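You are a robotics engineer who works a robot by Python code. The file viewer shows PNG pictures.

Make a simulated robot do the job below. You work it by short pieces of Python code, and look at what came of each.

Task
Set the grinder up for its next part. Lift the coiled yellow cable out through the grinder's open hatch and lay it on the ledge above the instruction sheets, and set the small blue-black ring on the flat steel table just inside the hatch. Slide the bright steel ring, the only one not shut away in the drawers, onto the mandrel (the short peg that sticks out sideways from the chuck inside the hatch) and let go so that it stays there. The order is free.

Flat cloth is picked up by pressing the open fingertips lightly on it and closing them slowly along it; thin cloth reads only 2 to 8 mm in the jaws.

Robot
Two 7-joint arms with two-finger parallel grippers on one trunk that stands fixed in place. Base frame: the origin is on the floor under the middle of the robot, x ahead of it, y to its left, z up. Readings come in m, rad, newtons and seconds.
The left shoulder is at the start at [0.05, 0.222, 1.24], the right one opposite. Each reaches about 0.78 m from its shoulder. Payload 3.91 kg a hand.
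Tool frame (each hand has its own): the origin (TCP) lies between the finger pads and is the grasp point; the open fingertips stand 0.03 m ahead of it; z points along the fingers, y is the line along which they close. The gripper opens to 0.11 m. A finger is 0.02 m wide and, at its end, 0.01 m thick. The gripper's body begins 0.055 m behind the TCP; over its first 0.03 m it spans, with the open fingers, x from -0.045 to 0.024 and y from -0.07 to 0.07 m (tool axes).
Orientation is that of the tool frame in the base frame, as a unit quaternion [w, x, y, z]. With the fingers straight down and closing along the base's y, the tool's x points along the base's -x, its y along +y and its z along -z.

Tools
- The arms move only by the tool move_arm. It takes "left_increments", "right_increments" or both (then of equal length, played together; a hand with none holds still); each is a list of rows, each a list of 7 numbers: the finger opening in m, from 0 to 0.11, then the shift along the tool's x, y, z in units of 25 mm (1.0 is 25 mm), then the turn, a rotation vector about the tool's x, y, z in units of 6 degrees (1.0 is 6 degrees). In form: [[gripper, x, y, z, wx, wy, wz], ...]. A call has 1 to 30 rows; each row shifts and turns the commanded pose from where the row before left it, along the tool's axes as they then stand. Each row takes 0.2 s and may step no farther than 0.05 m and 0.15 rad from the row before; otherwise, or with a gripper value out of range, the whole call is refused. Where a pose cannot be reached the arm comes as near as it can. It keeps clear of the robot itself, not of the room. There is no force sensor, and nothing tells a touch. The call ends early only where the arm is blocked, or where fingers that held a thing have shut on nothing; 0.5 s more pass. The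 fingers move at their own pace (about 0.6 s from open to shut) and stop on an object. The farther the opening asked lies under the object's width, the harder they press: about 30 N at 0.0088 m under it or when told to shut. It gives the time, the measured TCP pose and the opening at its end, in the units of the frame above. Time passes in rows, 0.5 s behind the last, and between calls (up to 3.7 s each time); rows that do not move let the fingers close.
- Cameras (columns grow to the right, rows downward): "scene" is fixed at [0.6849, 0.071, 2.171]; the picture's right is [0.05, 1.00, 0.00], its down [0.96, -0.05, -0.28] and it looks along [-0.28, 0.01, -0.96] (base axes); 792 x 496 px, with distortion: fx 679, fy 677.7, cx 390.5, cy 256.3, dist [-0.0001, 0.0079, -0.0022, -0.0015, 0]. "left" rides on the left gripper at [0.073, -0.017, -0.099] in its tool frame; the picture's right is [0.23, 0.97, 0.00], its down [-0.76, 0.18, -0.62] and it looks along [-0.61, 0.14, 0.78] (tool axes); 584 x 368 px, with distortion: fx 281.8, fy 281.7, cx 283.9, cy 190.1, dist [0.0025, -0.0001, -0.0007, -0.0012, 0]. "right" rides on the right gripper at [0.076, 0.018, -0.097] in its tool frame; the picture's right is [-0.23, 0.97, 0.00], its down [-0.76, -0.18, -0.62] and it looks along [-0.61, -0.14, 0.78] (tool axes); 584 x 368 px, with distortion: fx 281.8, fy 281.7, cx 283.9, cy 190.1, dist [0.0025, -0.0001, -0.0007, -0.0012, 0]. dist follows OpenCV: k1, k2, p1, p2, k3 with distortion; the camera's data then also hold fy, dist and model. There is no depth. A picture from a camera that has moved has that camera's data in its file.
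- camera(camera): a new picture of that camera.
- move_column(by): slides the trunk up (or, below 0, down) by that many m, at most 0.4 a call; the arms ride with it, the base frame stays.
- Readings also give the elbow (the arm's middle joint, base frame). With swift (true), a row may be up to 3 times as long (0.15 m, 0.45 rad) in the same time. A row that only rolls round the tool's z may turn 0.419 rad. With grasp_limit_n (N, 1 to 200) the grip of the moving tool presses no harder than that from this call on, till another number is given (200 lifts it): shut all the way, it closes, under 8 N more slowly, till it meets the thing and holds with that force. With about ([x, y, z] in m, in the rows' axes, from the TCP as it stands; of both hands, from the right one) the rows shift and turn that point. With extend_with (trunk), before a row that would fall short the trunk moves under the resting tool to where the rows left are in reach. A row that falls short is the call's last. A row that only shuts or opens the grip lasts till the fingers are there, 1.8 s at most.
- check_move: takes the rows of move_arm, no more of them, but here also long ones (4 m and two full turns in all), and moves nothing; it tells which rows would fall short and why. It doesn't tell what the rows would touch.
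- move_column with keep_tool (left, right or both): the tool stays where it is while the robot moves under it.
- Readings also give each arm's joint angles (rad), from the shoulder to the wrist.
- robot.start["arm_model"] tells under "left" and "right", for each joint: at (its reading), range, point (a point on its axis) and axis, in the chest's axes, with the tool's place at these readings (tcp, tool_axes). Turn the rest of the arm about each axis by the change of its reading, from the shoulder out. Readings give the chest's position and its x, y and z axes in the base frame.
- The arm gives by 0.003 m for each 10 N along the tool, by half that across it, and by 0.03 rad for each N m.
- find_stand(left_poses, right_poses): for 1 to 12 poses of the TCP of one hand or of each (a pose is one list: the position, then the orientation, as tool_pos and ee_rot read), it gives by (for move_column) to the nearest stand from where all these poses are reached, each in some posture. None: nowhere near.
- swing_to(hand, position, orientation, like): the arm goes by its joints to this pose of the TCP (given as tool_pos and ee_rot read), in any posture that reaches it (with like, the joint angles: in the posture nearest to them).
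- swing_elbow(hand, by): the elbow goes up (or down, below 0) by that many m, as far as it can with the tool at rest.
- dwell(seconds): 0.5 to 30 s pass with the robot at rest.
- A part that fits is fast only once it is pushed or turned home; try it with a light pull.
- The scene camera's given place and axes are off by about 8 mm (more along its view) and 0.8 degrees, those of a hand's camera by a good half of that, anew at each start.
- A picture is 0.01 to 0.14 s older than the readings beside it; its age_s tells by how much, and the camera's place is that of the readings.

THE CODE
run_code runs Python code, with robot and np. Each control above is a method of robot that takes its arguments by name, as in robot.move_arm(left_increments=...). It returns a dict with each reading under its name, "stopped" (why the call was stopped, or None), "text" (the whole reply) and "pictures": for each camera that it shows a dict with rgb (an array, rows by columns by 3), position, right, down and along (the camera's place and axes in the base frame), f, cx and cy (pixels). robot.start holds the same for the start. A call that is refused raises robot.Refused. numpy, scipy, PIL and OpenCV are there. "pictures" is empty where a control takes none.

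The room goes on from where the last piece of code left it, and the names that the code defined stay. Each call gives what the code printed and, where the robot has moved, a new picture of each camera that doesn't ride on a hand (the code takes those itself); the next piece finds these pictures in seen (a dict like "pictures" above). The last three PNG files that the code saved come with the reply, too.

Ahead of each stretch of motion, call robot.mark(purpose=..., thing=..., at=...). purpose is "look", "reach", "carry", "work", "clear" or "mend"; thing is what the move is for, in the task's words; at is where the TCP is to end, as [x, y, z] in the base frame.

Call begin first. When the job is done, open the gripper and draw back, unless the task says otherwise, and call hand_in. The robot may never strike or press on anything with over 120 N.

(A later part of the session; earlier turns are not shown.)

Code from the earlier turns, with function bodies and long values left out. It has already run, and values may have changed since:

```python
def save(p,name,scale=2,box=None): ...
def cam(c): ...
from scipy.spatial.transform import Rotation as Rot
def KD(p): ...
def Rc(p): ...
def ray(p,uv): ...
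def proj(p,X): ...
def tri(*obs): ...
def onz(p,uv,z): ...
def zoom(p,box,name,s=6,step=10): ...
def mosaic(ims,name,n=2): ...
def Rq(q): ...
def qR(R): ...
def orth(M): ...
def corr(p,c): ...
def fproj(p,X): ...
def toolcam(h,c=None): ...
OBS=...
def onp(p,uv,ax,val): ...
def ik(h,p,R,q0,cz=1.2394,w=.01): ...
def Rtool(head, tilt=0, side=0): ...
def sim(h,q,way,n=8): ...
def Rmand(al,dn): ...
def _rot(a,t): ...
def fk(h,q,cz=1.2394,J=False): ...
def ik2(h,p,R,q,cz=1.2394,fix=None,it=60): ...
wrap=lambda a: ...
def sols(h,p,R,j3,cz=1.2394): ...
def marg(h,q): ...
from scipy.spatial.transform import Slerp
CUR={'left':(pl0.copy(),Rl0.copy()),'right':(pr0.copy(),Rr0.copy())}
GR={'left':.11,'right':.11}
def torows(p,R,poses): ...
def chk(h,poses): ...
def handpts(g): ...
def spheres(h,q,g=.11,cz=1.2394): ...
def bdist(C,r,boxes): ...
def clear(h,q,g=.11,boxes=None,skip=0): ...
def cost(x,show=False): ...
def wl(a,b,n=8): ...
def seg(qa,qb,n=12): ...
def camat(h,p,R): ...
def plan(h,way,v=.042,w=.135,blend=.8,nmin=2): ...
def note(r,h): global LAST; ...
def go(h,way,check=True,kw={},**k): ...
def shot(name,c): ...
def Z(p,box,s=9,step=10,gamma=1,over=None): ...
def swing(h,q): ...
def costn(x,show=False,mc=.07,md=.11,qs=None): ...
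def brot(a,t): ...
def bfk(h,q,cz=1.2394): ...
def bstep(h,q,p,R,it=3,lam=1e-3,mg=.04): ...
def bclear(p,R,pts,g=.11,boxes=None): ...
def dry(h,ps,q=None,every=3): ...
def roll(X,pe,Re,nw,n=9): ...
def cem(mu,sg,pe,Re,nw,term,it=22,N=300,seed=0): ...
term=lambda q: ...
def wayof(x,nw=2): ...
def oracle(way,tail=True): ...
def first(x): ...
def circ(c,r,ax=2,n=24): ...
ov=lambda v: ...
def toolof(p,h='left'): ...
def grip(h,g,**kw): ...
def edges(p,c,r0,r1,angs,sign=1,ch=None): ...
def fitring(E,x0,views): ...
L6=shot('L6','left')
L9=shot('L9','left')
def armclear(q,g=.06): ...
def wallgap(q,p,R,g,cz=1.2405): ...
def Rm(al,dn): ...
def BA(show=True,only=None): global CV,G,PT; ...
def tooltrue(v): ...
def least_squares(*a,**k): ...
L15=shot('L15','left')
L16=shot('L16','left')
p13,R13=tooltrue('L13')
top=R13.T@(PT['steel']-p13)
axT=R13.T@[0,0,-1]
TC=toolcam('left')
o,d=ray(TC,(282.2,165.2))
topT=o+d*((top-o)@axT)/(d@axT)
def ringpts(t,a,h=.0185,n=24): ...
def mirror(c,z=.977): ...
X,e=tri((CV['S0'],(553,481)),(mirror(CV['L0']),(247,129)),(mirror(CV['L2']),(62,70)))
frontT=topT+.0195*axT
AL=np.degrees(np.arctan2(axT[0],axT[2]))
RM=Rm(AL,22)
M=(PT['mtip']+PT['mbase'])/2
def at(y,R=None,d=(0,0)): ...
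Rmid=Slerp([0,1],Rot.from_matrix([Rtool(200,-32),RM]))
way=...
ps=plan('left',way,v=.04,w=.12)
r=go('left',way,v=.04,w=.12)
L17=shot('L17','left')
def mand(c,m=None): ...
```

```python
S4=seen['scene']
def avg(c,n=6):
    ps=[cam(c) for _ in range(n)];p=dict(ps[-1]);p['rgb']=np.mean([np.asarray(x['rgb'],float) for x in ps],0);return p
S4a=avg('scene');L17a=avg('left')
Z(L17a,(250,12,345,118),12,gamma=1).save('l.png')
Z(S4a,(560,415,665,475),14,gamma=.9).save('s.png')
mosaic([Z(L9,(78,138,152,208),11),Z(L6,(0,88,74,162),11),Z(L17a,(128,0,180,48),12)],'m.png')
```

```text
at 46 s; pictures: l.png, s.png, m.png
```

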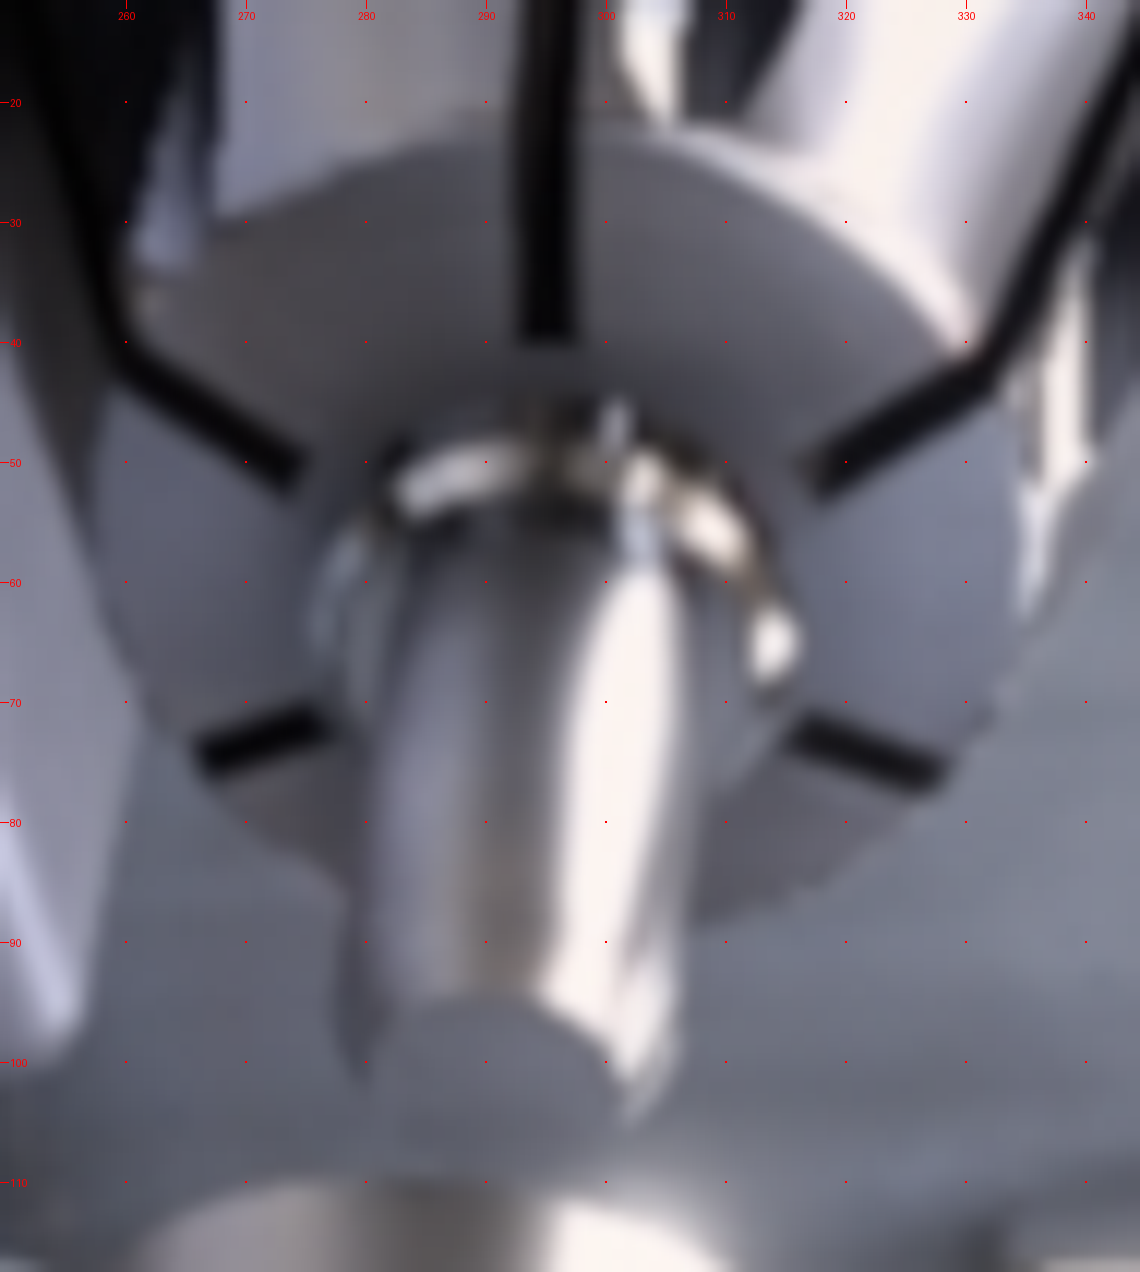

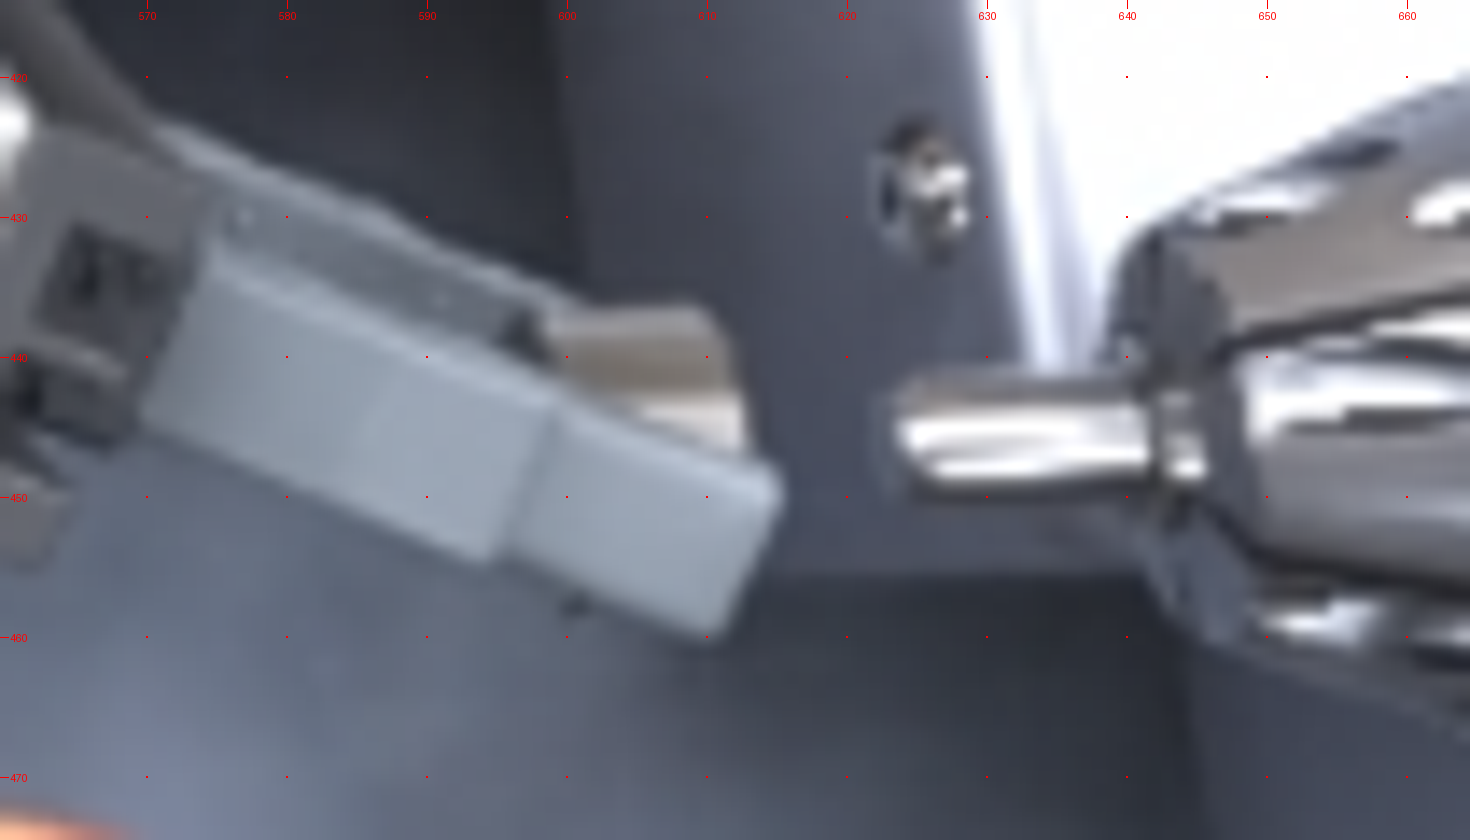

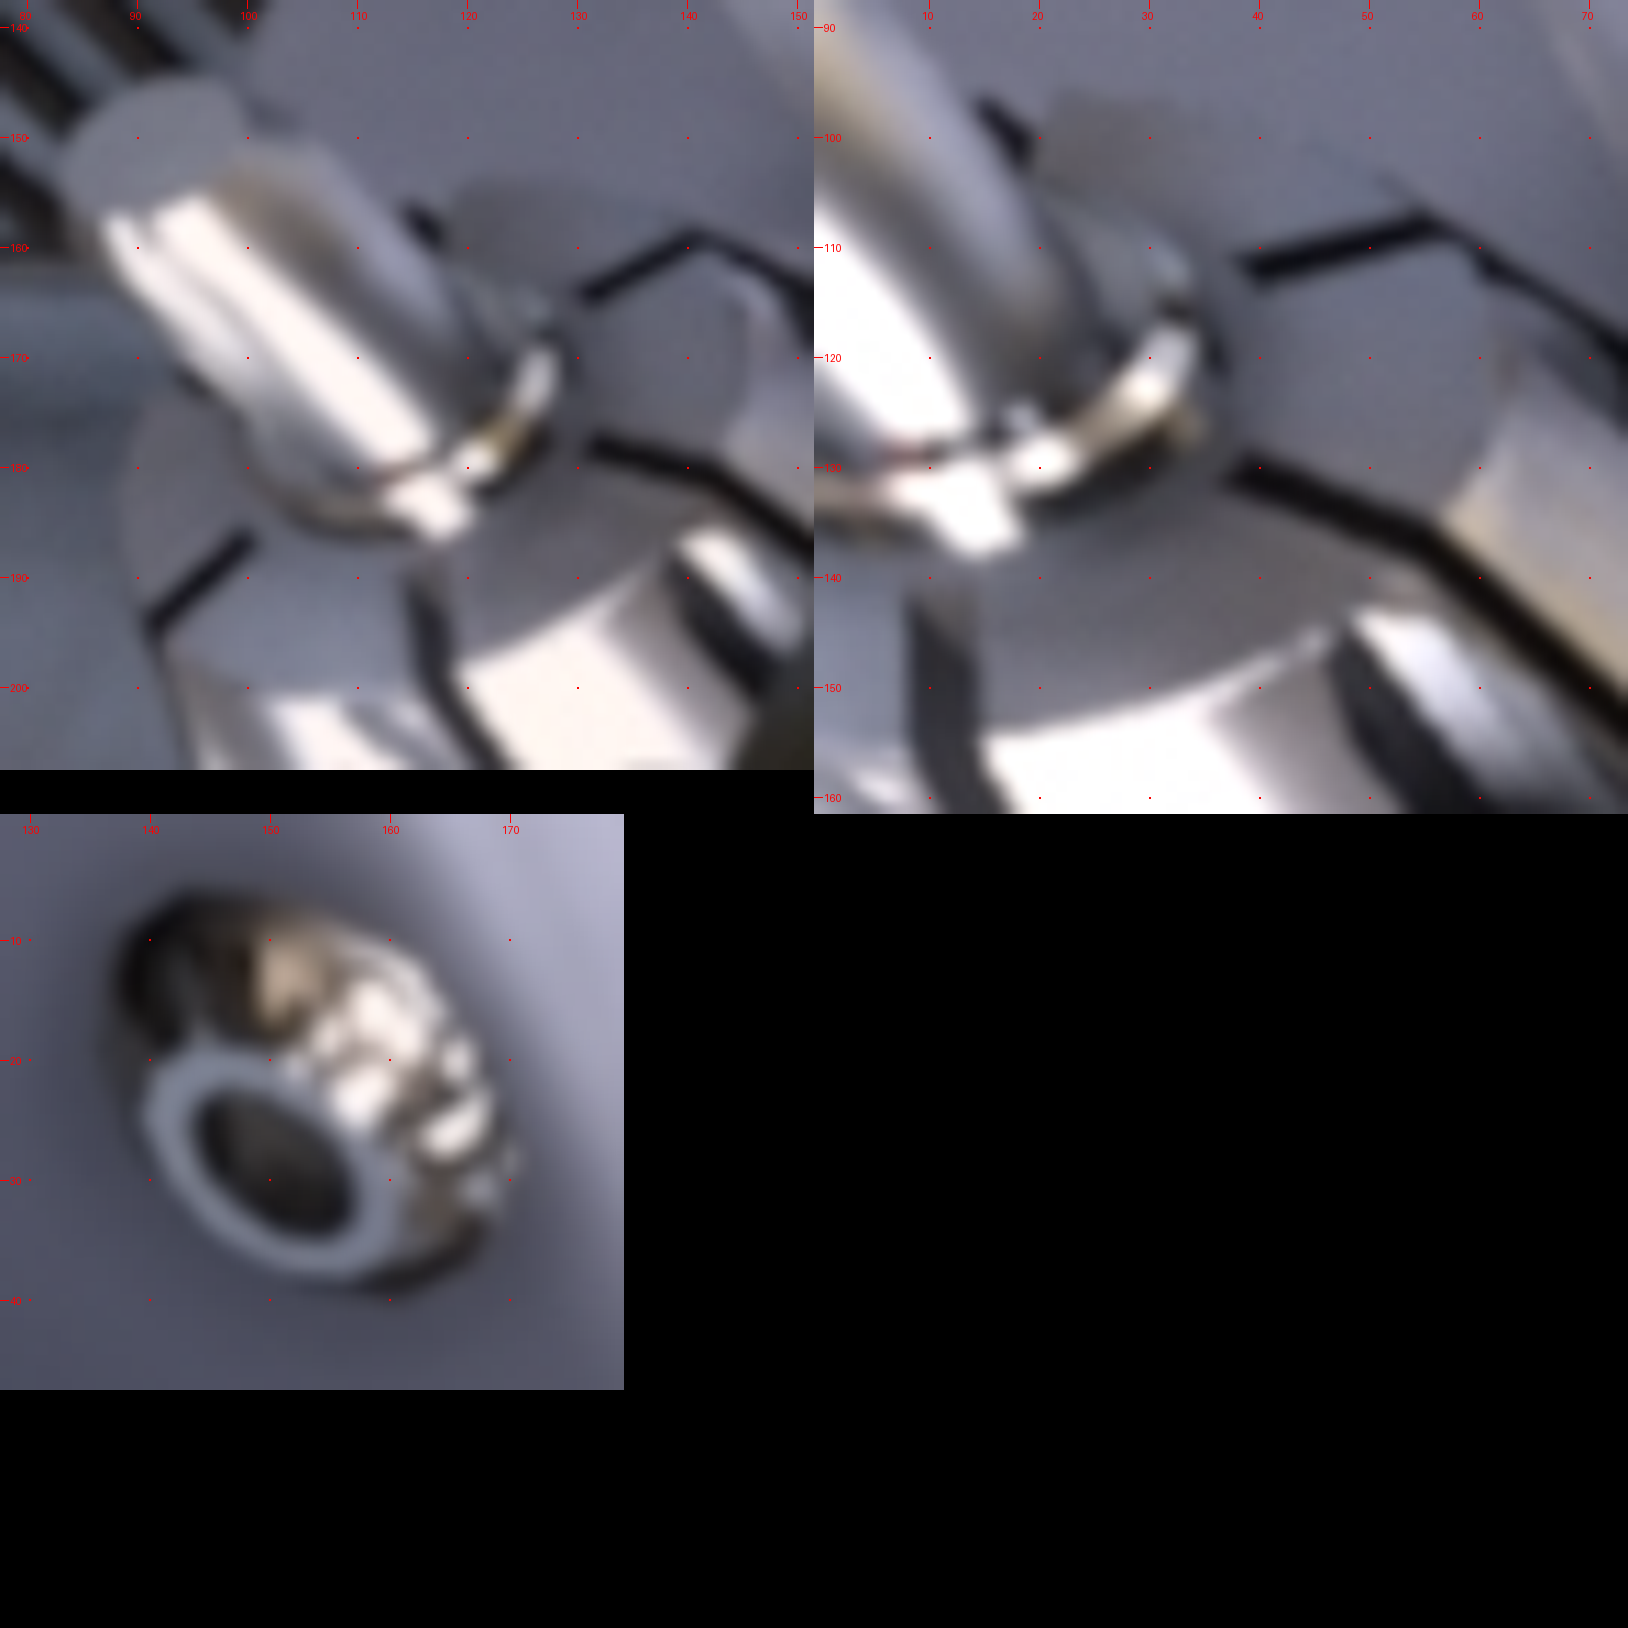

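```python
OBS['mtip']['L17']=(291.3,102.2);OBS['screwBt']['L17']=(150.5,28.6)
OBS['slotA']={'L17':(295.2,40.5),'L9':(130.8,177.7),'L6':(37.5,130)}
OBS['slotB']={'L17':(274.5,51.5),'L9':(130.3,165),'L6':(38.5,112.3)}
OBS['slotC']={'L17':(317,52),'L9':(116,188.7),'L6':(11,141)}
OBS['slotD']={'L17':(315.3,72.2),'L9':(100.4,186.2)}
OBS['mbase']['L17']=(295.7,64.7)
BA(only=['mtip','mbase','screwBt','slotA','slotB','slotC','slotD'])
def offs(v,uvs):
    p,R=tooltrue(v);c=CV[v];f=p+R@frontT;t=p+R@topT
    o,d=ray(c,uvs[0]);n=np.cross(d,[0,1,0]);n/=np.linalg.norm(n)
    print('front',f,'back',t,'axis',R@axT,'n',n,'plane offs mm',(f-o)@n*1e3,(t-o)@n*1e3,'others',[ray(c,uv)[1]@n*170 for uv in uvs[1:]]);return f,t,n,(f-o)@n
f,t,n,dn=offs('L17',[(291.3,102.2),(292.1,90),(294.7,70),(295.9,65)])
S=CV['S0'];xr=onz(S,(602.5,447.5),1.051)[0];xm=onz(S,(630,445.7),1.051)[0];print('scene x ring-mandrel mm',(xr-xm)*1e3,'BA',(f-PT['mtip'])*1e3)
Z(S4a,(585,425,655,470),16,over=np.r_[fproj(S,np.r_[circ(f,.0172,1),circ(t,.0172,1)]),mand(S,PT['mtip'])]).save('s.png')
Z(L17a,(235,40,335,195),7,over=np.r_[mand(CV['L17'],PT['mtip']),fproj(TC,np.array([topT+axT*s for s in np.arange(0,.075,.004)]))]).save('l.png')
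```

```text
cost 36.42254504859707 {'scene': array([-0.0042,  0.0024,  0.003 ,  0.0102,  0.0021, -0.002 ]), 'left': array([ 0.0009,  0.0025,  0.0057,  0.0009, -0.0074, -0.003 ]), 'right': array([-0.0019,  0.0095,  0.0073,  0.0021,  0.0089, -0.0005])} finger [0.0096 0.0009 0.0285]
mtip [0.6798 0.4397 1.051 ] [0.0008 0.0009 0.0009] {'S0': [-0.1, -0.1], 'L0': [0.4, -0.5], 'L9': [-0.2, 0.1], 'L17': [-0.1, 0.0]}
mbase [0.6803 0.4688 1.0511] [0.0008 0.001  0.0009] {'S0': [0.1, 0.3], 'L0': [-0.0, -1.1], 'L9': [0.9, 0.2], 'L17': [0.2, 0.6]}
screwBt [0.6489 0.4675 0.9771] [0.0014 0.0022 0.0019] {'L6': [0.2, 0.0], 'L9': [-0.1, 0.0], 'L7': [0.0, 0.0], 'L17': [0.0, 0.1]}
slotA [0.6664 0.4711 1.0525] [0.0011 0.0015 0.001 ] {'L17': [-0.0, -0.1], 'L9': [-0.0, 0.1], 'L6': [-0.1, -0.1]}
slotB [0.6722 0.4717 1.0397] [0.0013 0.0016 0.0011] {'L17': [-0.0, -0.2], 'L9': [-0.2, -0.2], 'L6': [-0.1, 0.1]}
slotC [0.6742 0.4705 1.0637] [0.0012 0.0015 0.001 ] {'L17': [-0.0, -0.2], 'L9': [-0.2, 0.1], 'L6': [0.0, -0.1]}
slotD [0.689  0.4722 1.0614] [0.0015 0.0017 0.001 ] {'L17': [-0.0, -0.1], 'L9': [-0.1, -0.0]}
front [0.6797 0.4194 1.0504] back [0.6796 0.3999 1.0503] axis [0.0038 1.     0.0014] n [ 0.243 -0.     0.97 ] plane offs mm -0.6680162679807645 -0.7125849533663132 others [np.float64(-0.3627216550089347), np.float64(-0.2235531534634649), np.float64(0.11128659656345022)]
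scene x ring-mandrel mm 0.5213023674738304 BA [ -0.0944 -20.2675  -0.6254]
at 46 s; pictures: s.png, l.png
```

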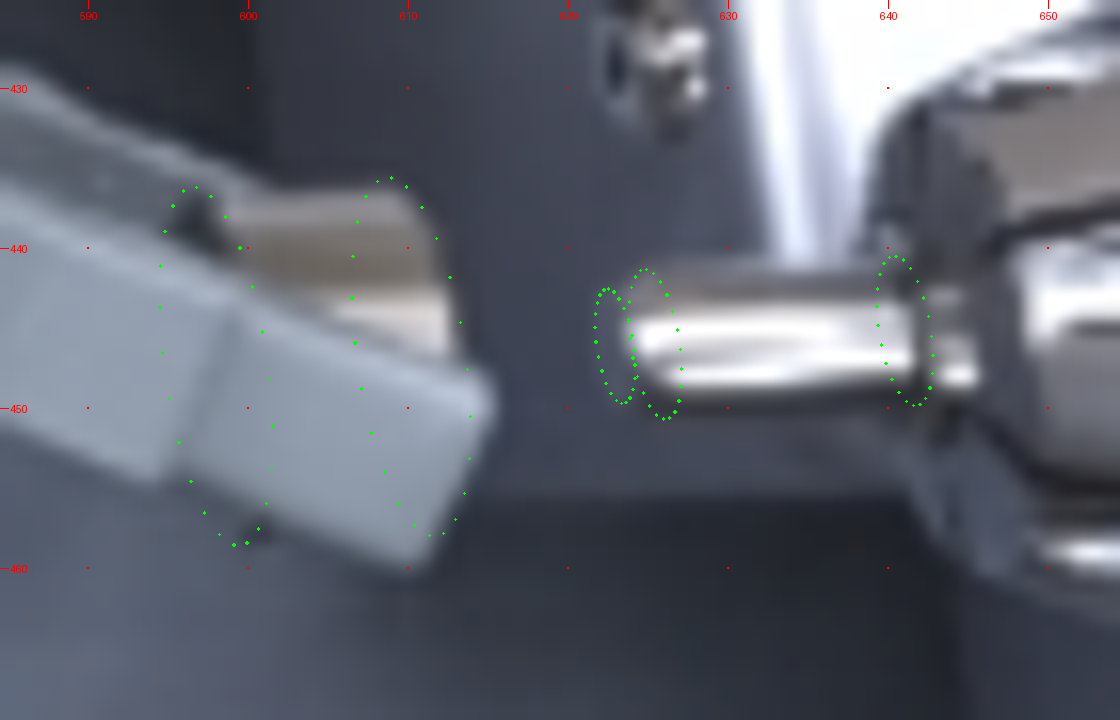

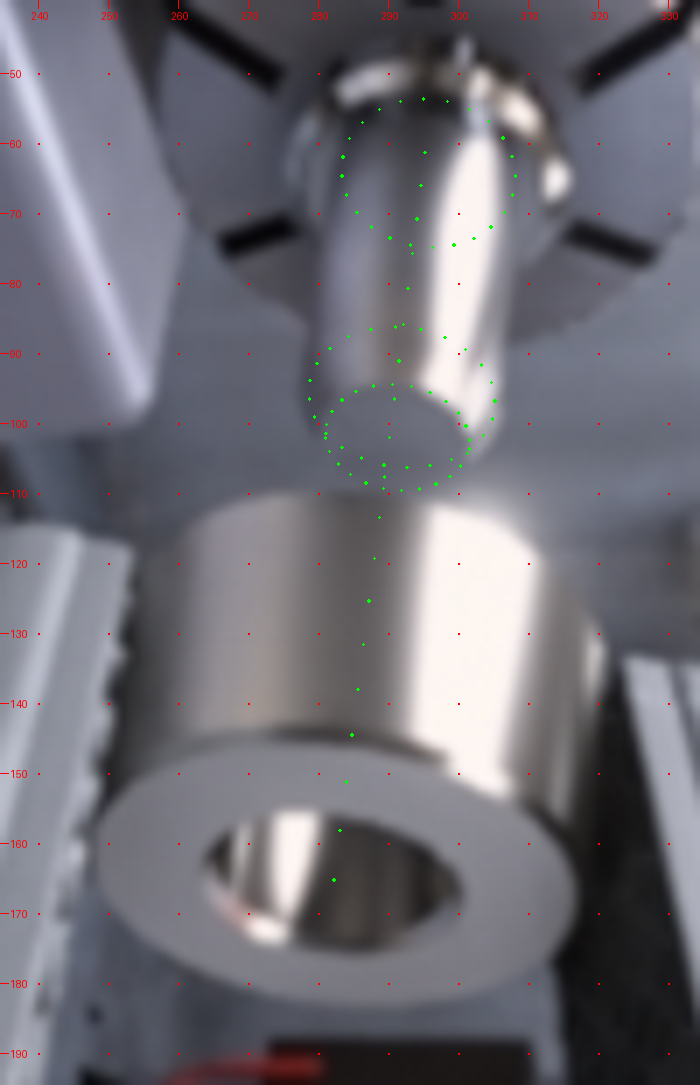

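```python
robot.mark(purpose='work',thing='bright steel ring onto the mandrel',at=list(map(float,CUR['left'][0]+[0,.049,0])))
r=go('left',[(CUR['left'][0]+[-.0005,.018,.0006],RM,0)],v=.012)
def look(name):
    p=shot(name,'left');pa=avg('left',3);sa=avg('scene',3);print(toolof(p)[0])
    mosaic([Z(pa,(235,45,335,195),7,over=fproj(TC,np.r_[np.array([topT+axT*s for s in np.arange(0,.06,.004)]),circ(topT,.0171,axT)])),Z(sa,(590,420,660,475),14)],'l.png');return pa,sa
L18,S5=look('L18')
```

```text
4 rows stopped None pos [0.6705 0.4068 1.055 ] err [-0.3 -0.3 -1.2] rot err [-0.05 -0.03 -0.08] grip 0.033 q [1.463, 0.298, -2.128, 0.653, 0.524, -1.395, 0.061] elb [0.3379, 0.2935, 1.1992] chest 1.2403
[0.6705 0.4075 1.0565]
at 47 s; pictures: scene, l.png
```

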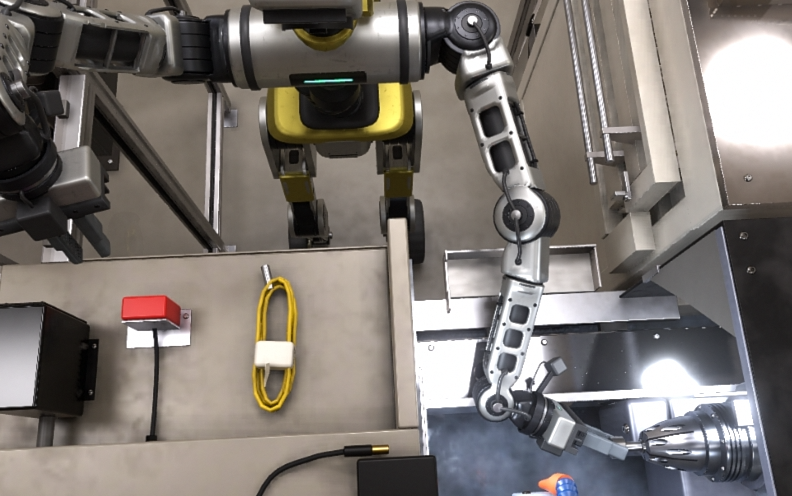

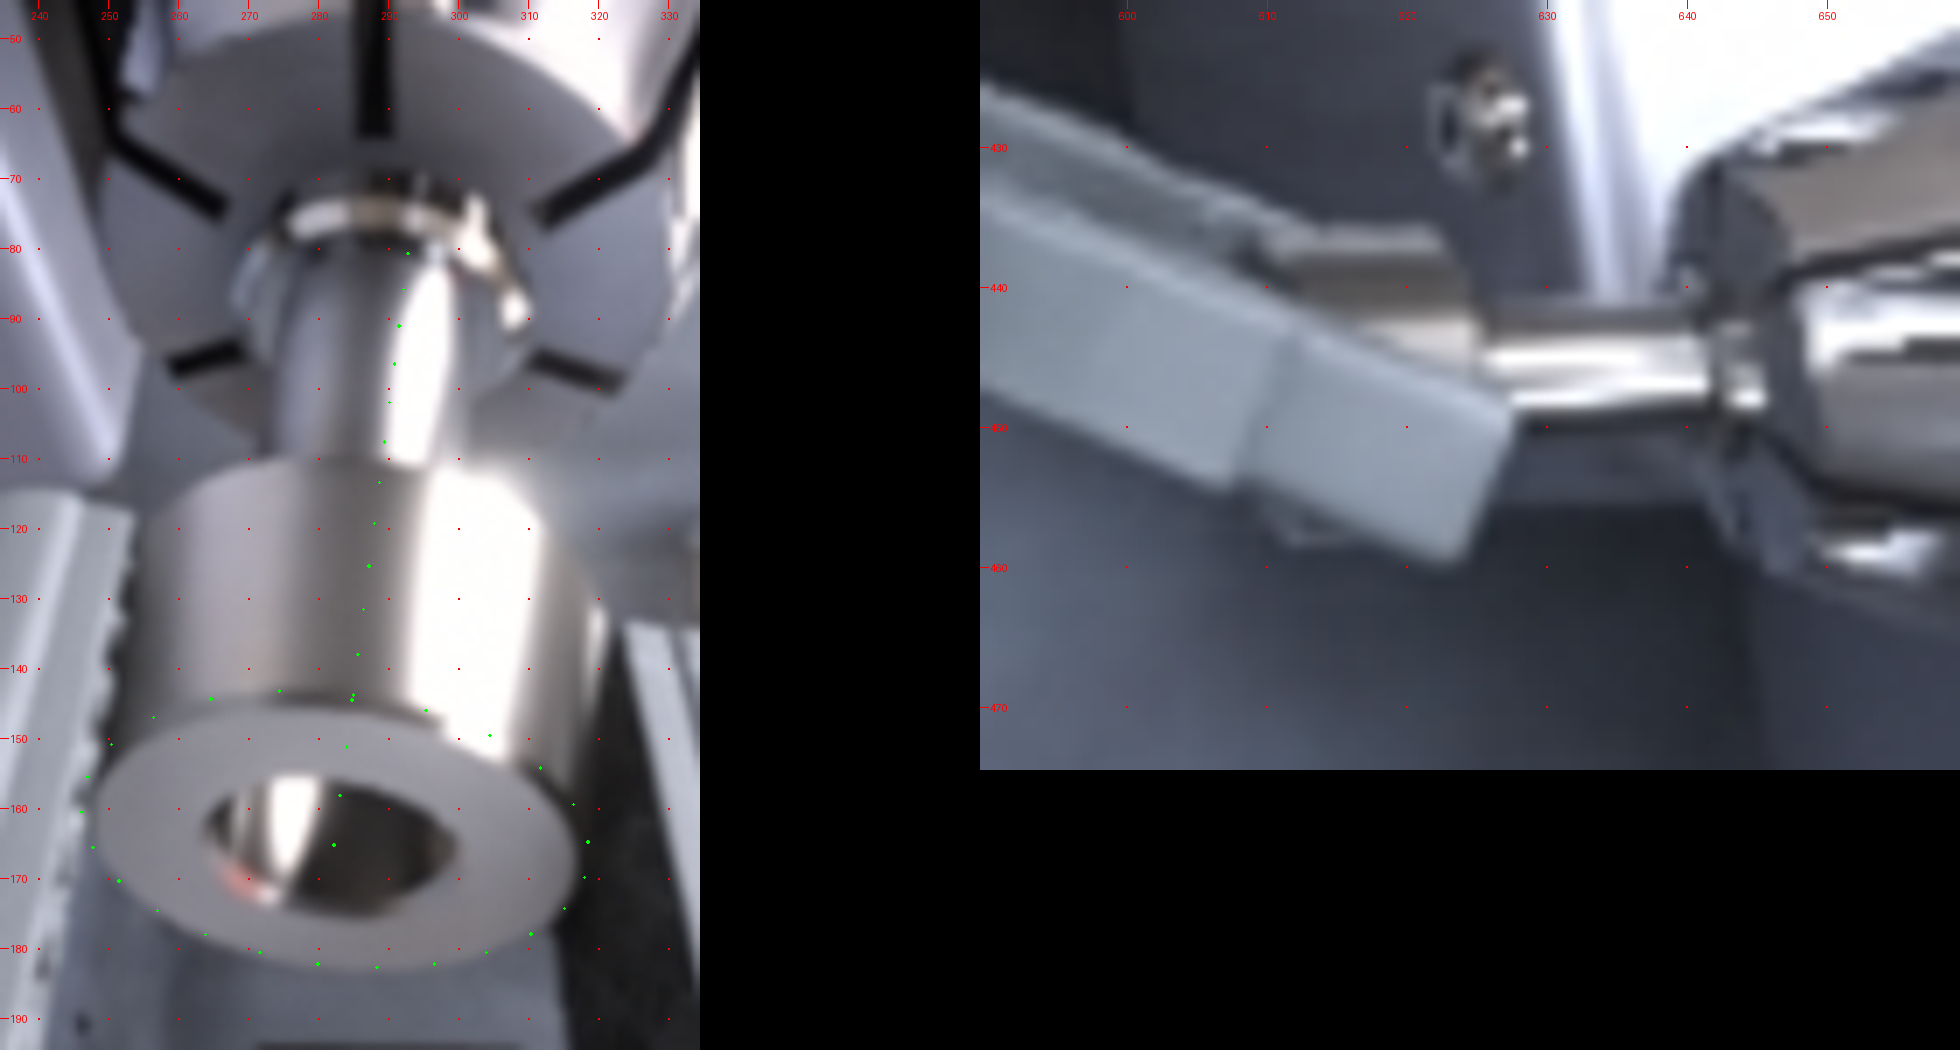

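```python
p=CUR['left'][0].copy()
r=go('left',[(p+[-.0008,.002,-.0015],RM,0),(p+[-.0008,.014,-.0015],RM,0)],v=.004,blend=.5)
L19,S6=look('L19')
```

```text
5 rows stopped None pos [0.6711 0.4218 1.053 ] err [ 1.1  0.7 -1.7] rot err [-0.02 -0.02  0.07] grip 0.033 q [1.456, 0.318, -2.124, 0.635, 0.515, -1.363, 0.059] elb [0.3356, 0.2982, 1.1962] chest 1.2403
[0.6705 0.4234 1.0546]
at 48 s; pictures: scene, l.png
```

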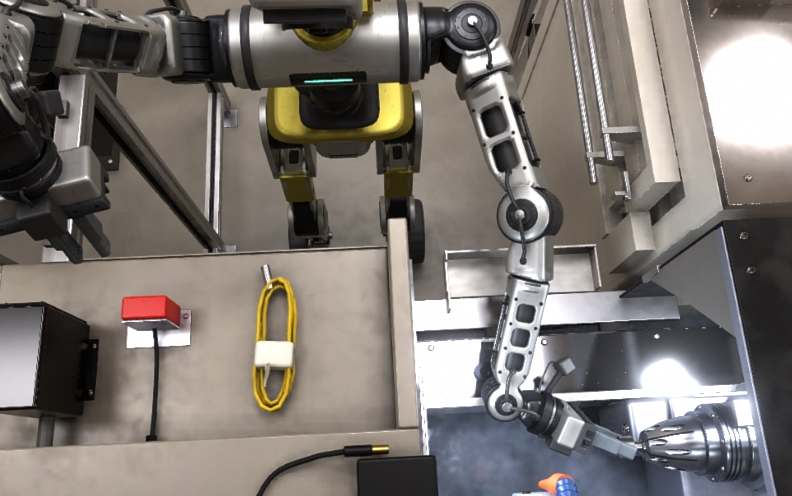

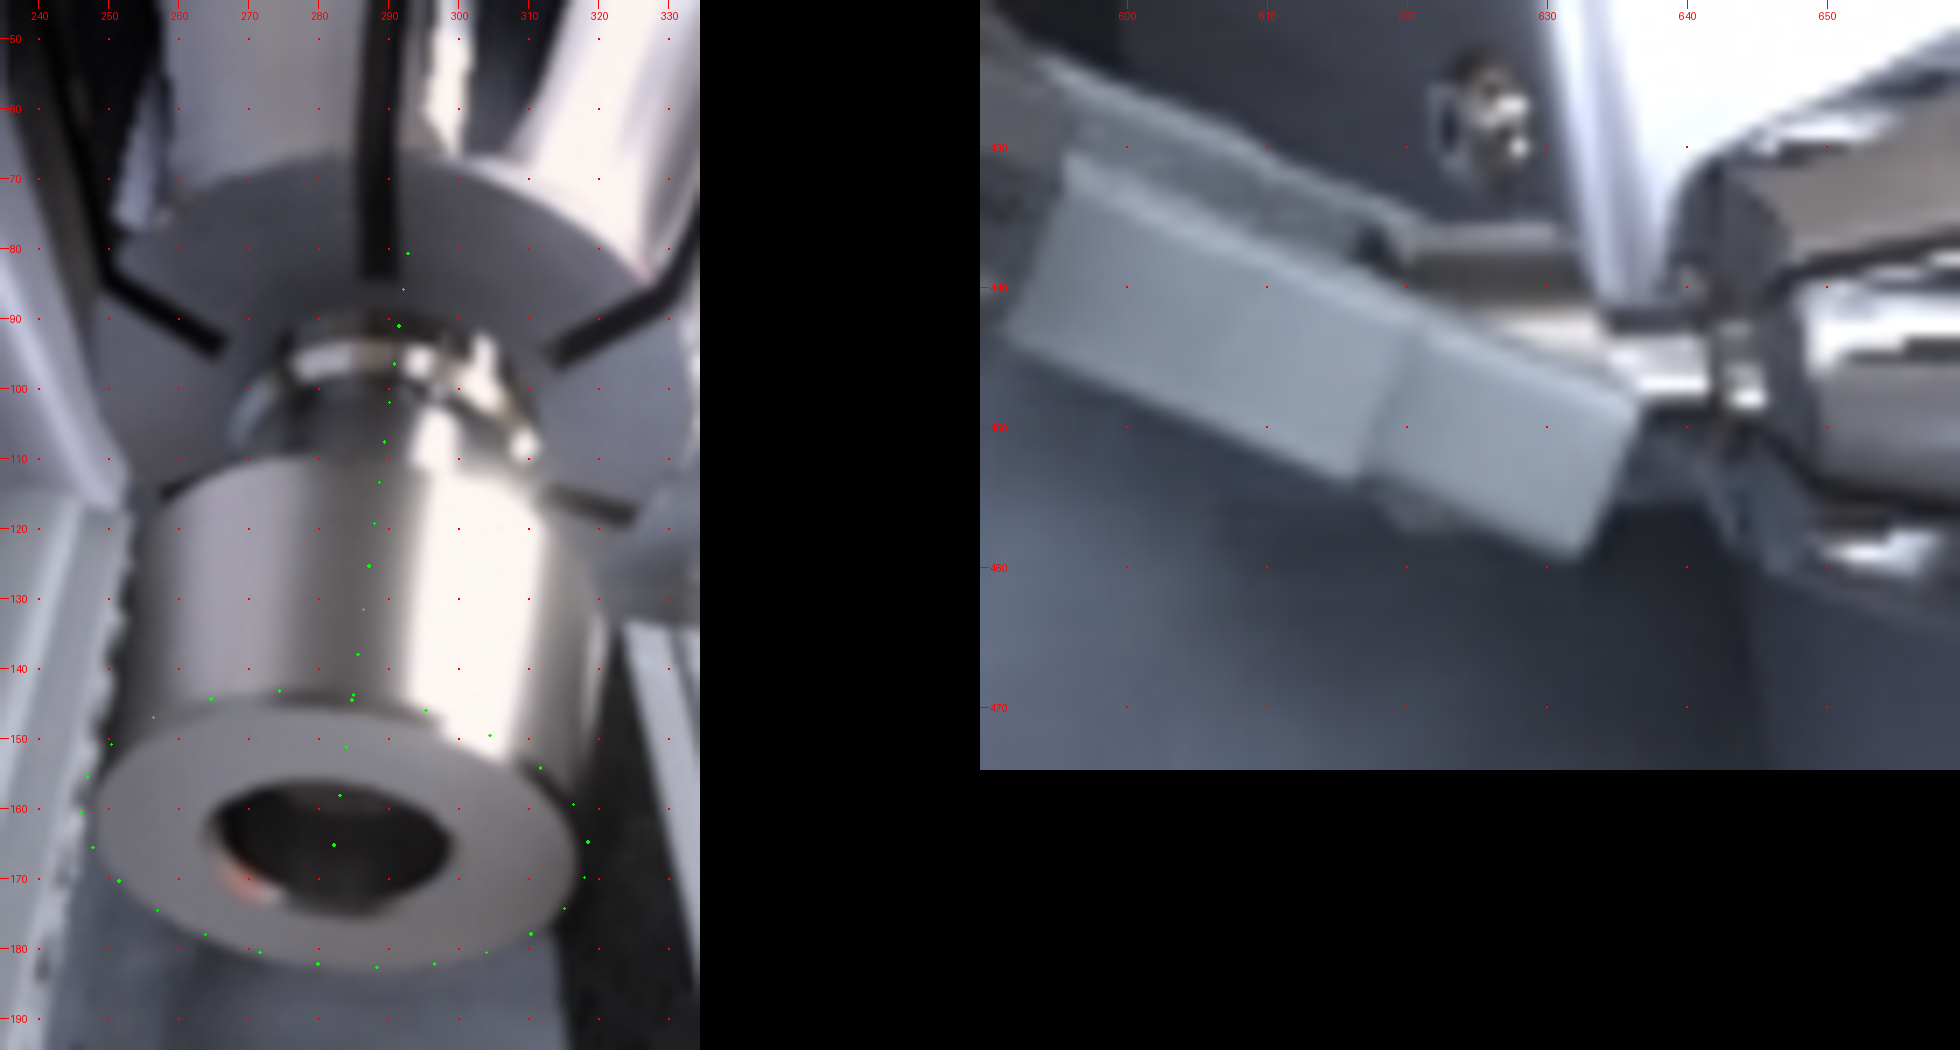

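```python
p=CUR['left'][0].copy()
r=go('left',[(p+[-.0007,.018,-.0002],RM,0)],v=.005,blend=.5)
L20,S7=look('L20')
```

```text
5 rows stopped None pos [0.6703 0.4349 1.0535] err [ 1.  -4.2 -1. ] rot err [-0.19 -0.01 -0.39] grip 0.033 q [1.457, 0.351, -2.122, 0.651, 0.501, -1.339, 0.061] elb [0.3333, 0.3085, 1.1964] chest 1.2396
[0.6711 0.436  1.0543]
at 49 s; pictures: scene, l.png
```

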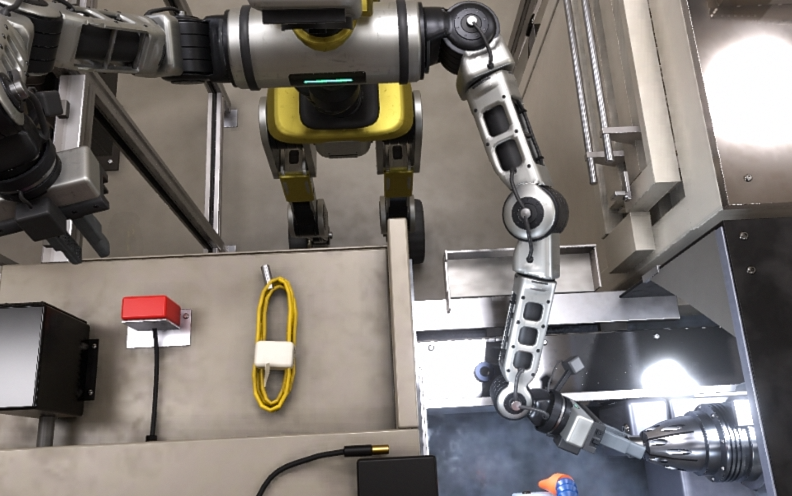

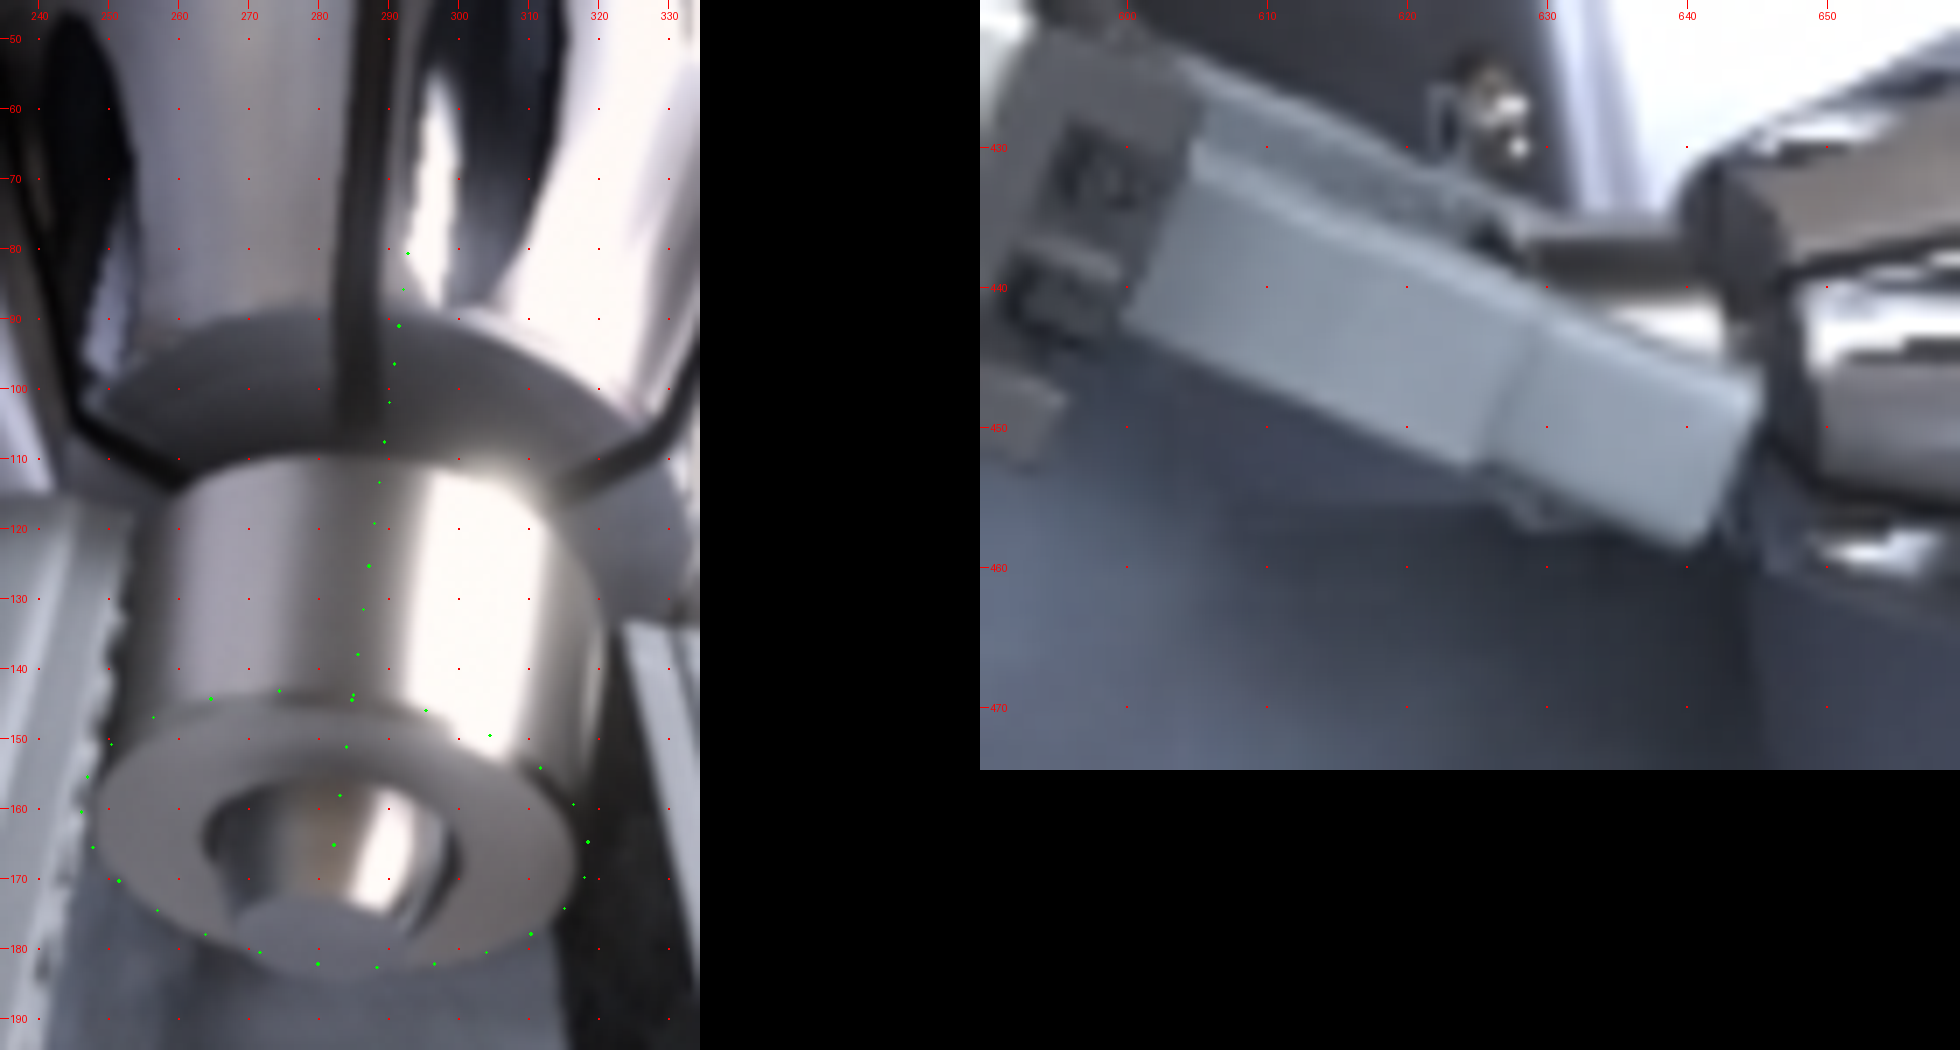

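```python
p=CUR['left'][0].copy();end=np.array([.49,.385,1.19])
robot.mark(purpose='clear',thing='bright steel ring',at=list(map(float,end)))
p1=p+[0,-.003,0]
ps=[(p1,RM,0.),(p1,RM,.06),(p1,RM,.06),(p1,RM,.06)]
r=robot.move_arm(left_increments=torows(*CUR['left'],ps));CUR['left']=(p1,RM);GR['left']=.06;note(r,'left')
assert r['left_grip_width']>.055
way=[(p1+[-.012,-.04,.004],RM,.06),([.60,.385,1.105],RM,.07),(end,RM,.08)]
dry('left',plan('left',way,v=.035),every=2)
r=go('left',way,v=.035)
La=avg('left',3);Sa=avg('scene',3)
save(La,'l.png');mosaic([Z(Sa,(590,415,670,475),10),Z(Sa,(230,250,520,430),3,20)],'s.png');save(cam('right'),'r.png')
```

```text
stopped None pos [0.67   0.4366 1.0535] err [ 0.7  0.5 -1. ] rot err [-0.02 -0.02  0.07] grip 0.0601 q [1.456, 0.346, -2.121, 0.641, 0.503, -1.34, 0.058] elb [0.3305, 0.3078, 1.1953] chest 1.2396
1 [0.653 0.404 1.064] [ 1.52  0.39 -2.12  0.87  0.5  -1.5   0.1 ] e 0.000 dq 0.15 elb [0.33 0.32 1.22] (0.04, 'table', 4)
3 [0.604 0.387 1.101] [ 1.67  0.54 -2.13  1.29  0.5  -1.73  0.15] e 0.000 dq 0.21 elb [0.31 0.36 1.25] (0.066, 'right', 18)
5 [0.55  0.385 1.144] [ 1.81  0.69 -2.13  1.63  0.51 -1.9   0.15] e 0.000 dq 0.16 elb [0.29 0.4  1.29] (0.064, 'right', 18)
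7 [0.501 0.385 1.182] [ 2.06  0.74 -2.31  1.88  0.66 -1.96  0.24] e 0.000 dq 0.17 elb [0.26 0.41 1.34] (0.063, 'wall', 18)
8 [0.49  0.385 1.19 ] [ 2.13  0.75 -2.35  1.93  0.7  -1.97  0.26] e 0.000 dq 0.06 elb [0.25 0.41 1.35] (0.063, 'wall', 18)
9 rows stopped None pos [0.4918 0.3854 1.189 ] err [ 1.8  0.4 -1. ] rot err [-0.4  -0.19  0.07] grip 0.08 q [2.035, 0.796, -2.234, 1.923, 0.614, -2.012, 0.194] elb [0.2532, 0.4269, 1.33] chest 1.2411
at 53 s; pictures: scene, l.png, s.png, r.png
```

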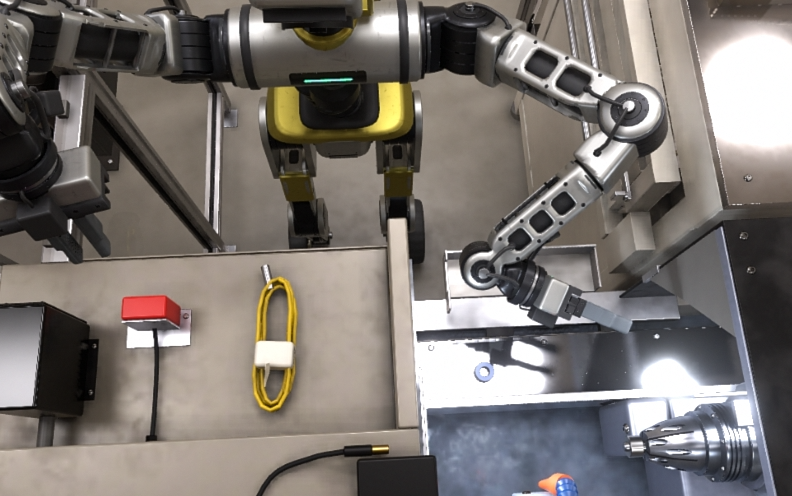

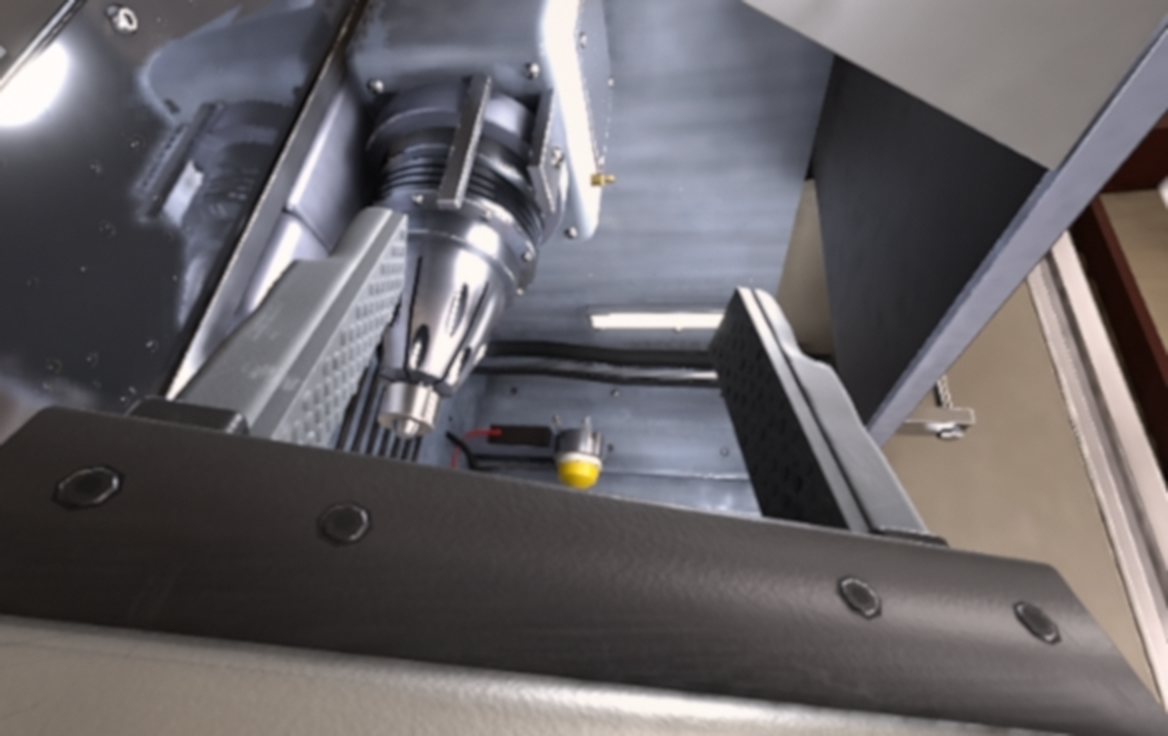

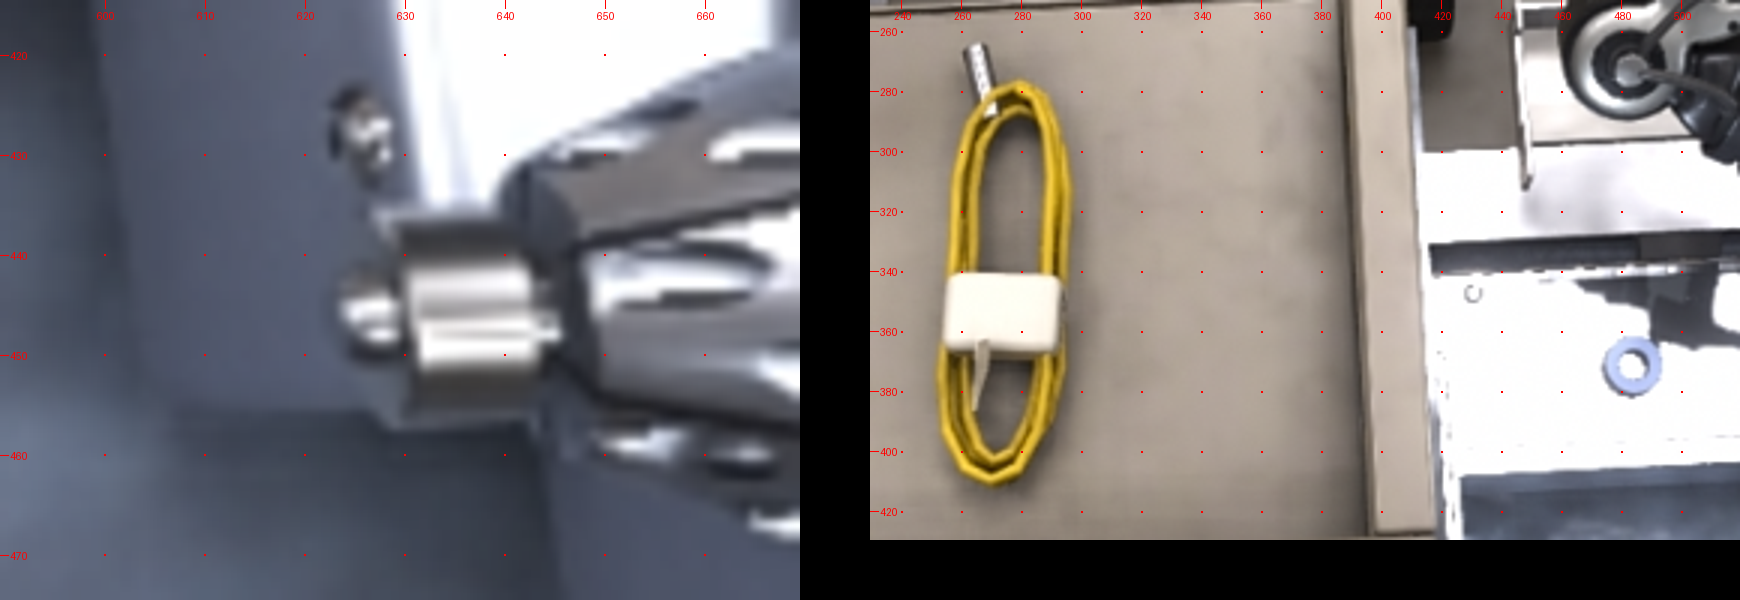

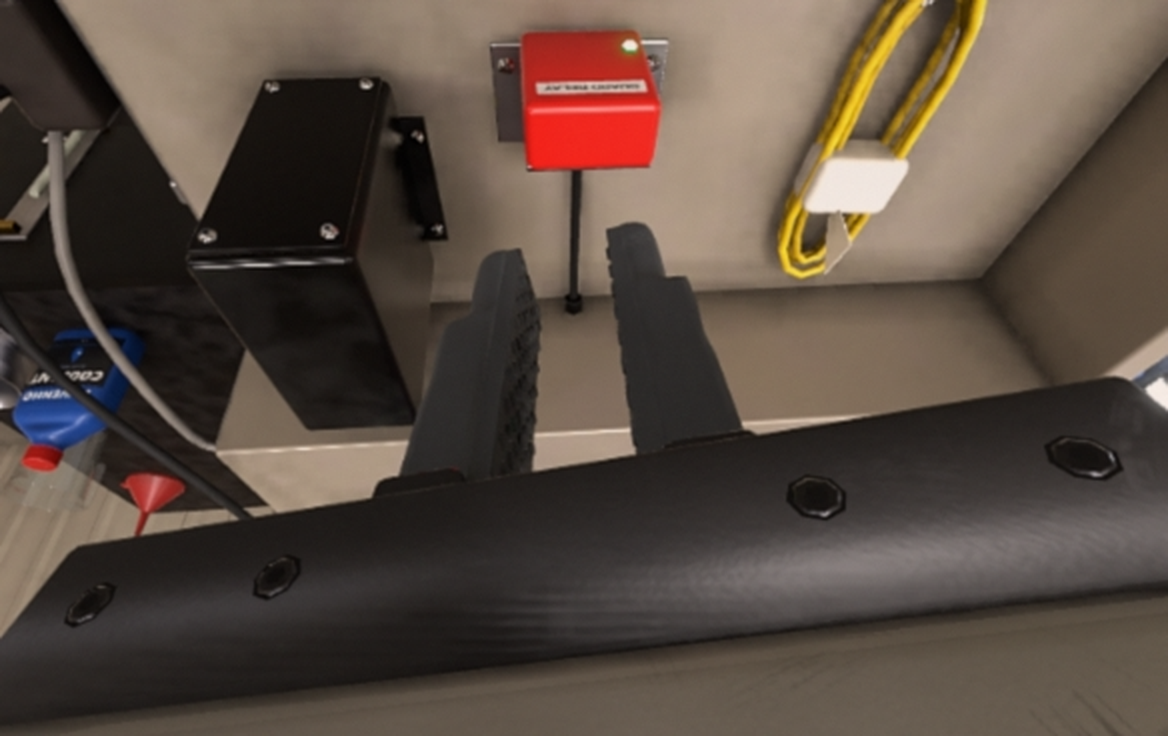

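```python
robot.mark(purpose='clear',thing='hands',at=list(map(float,end)))
r=robot.move_arm(left_increments=[[.11,0,0,0,0,0,0]],right_increments=[[.11,0,0,0,0,0,0]]);print(r['stopped'],r['left_grip_width'],r['right_grip_width'],r['time_s'])
Sb=avg('scene',3);Lb=avg('left',3)
mosaic([Z(Sa,(600,420,670,470),9),Z(Sb,(600,420,670,470),9),Z(La,(170,175,240,230),9),Z(Lb,(170,175,240,230),9)],'s.png')
```

```text
None 0.1097 0.11 53.7
at 54 s; pictures: scene, s.png
```

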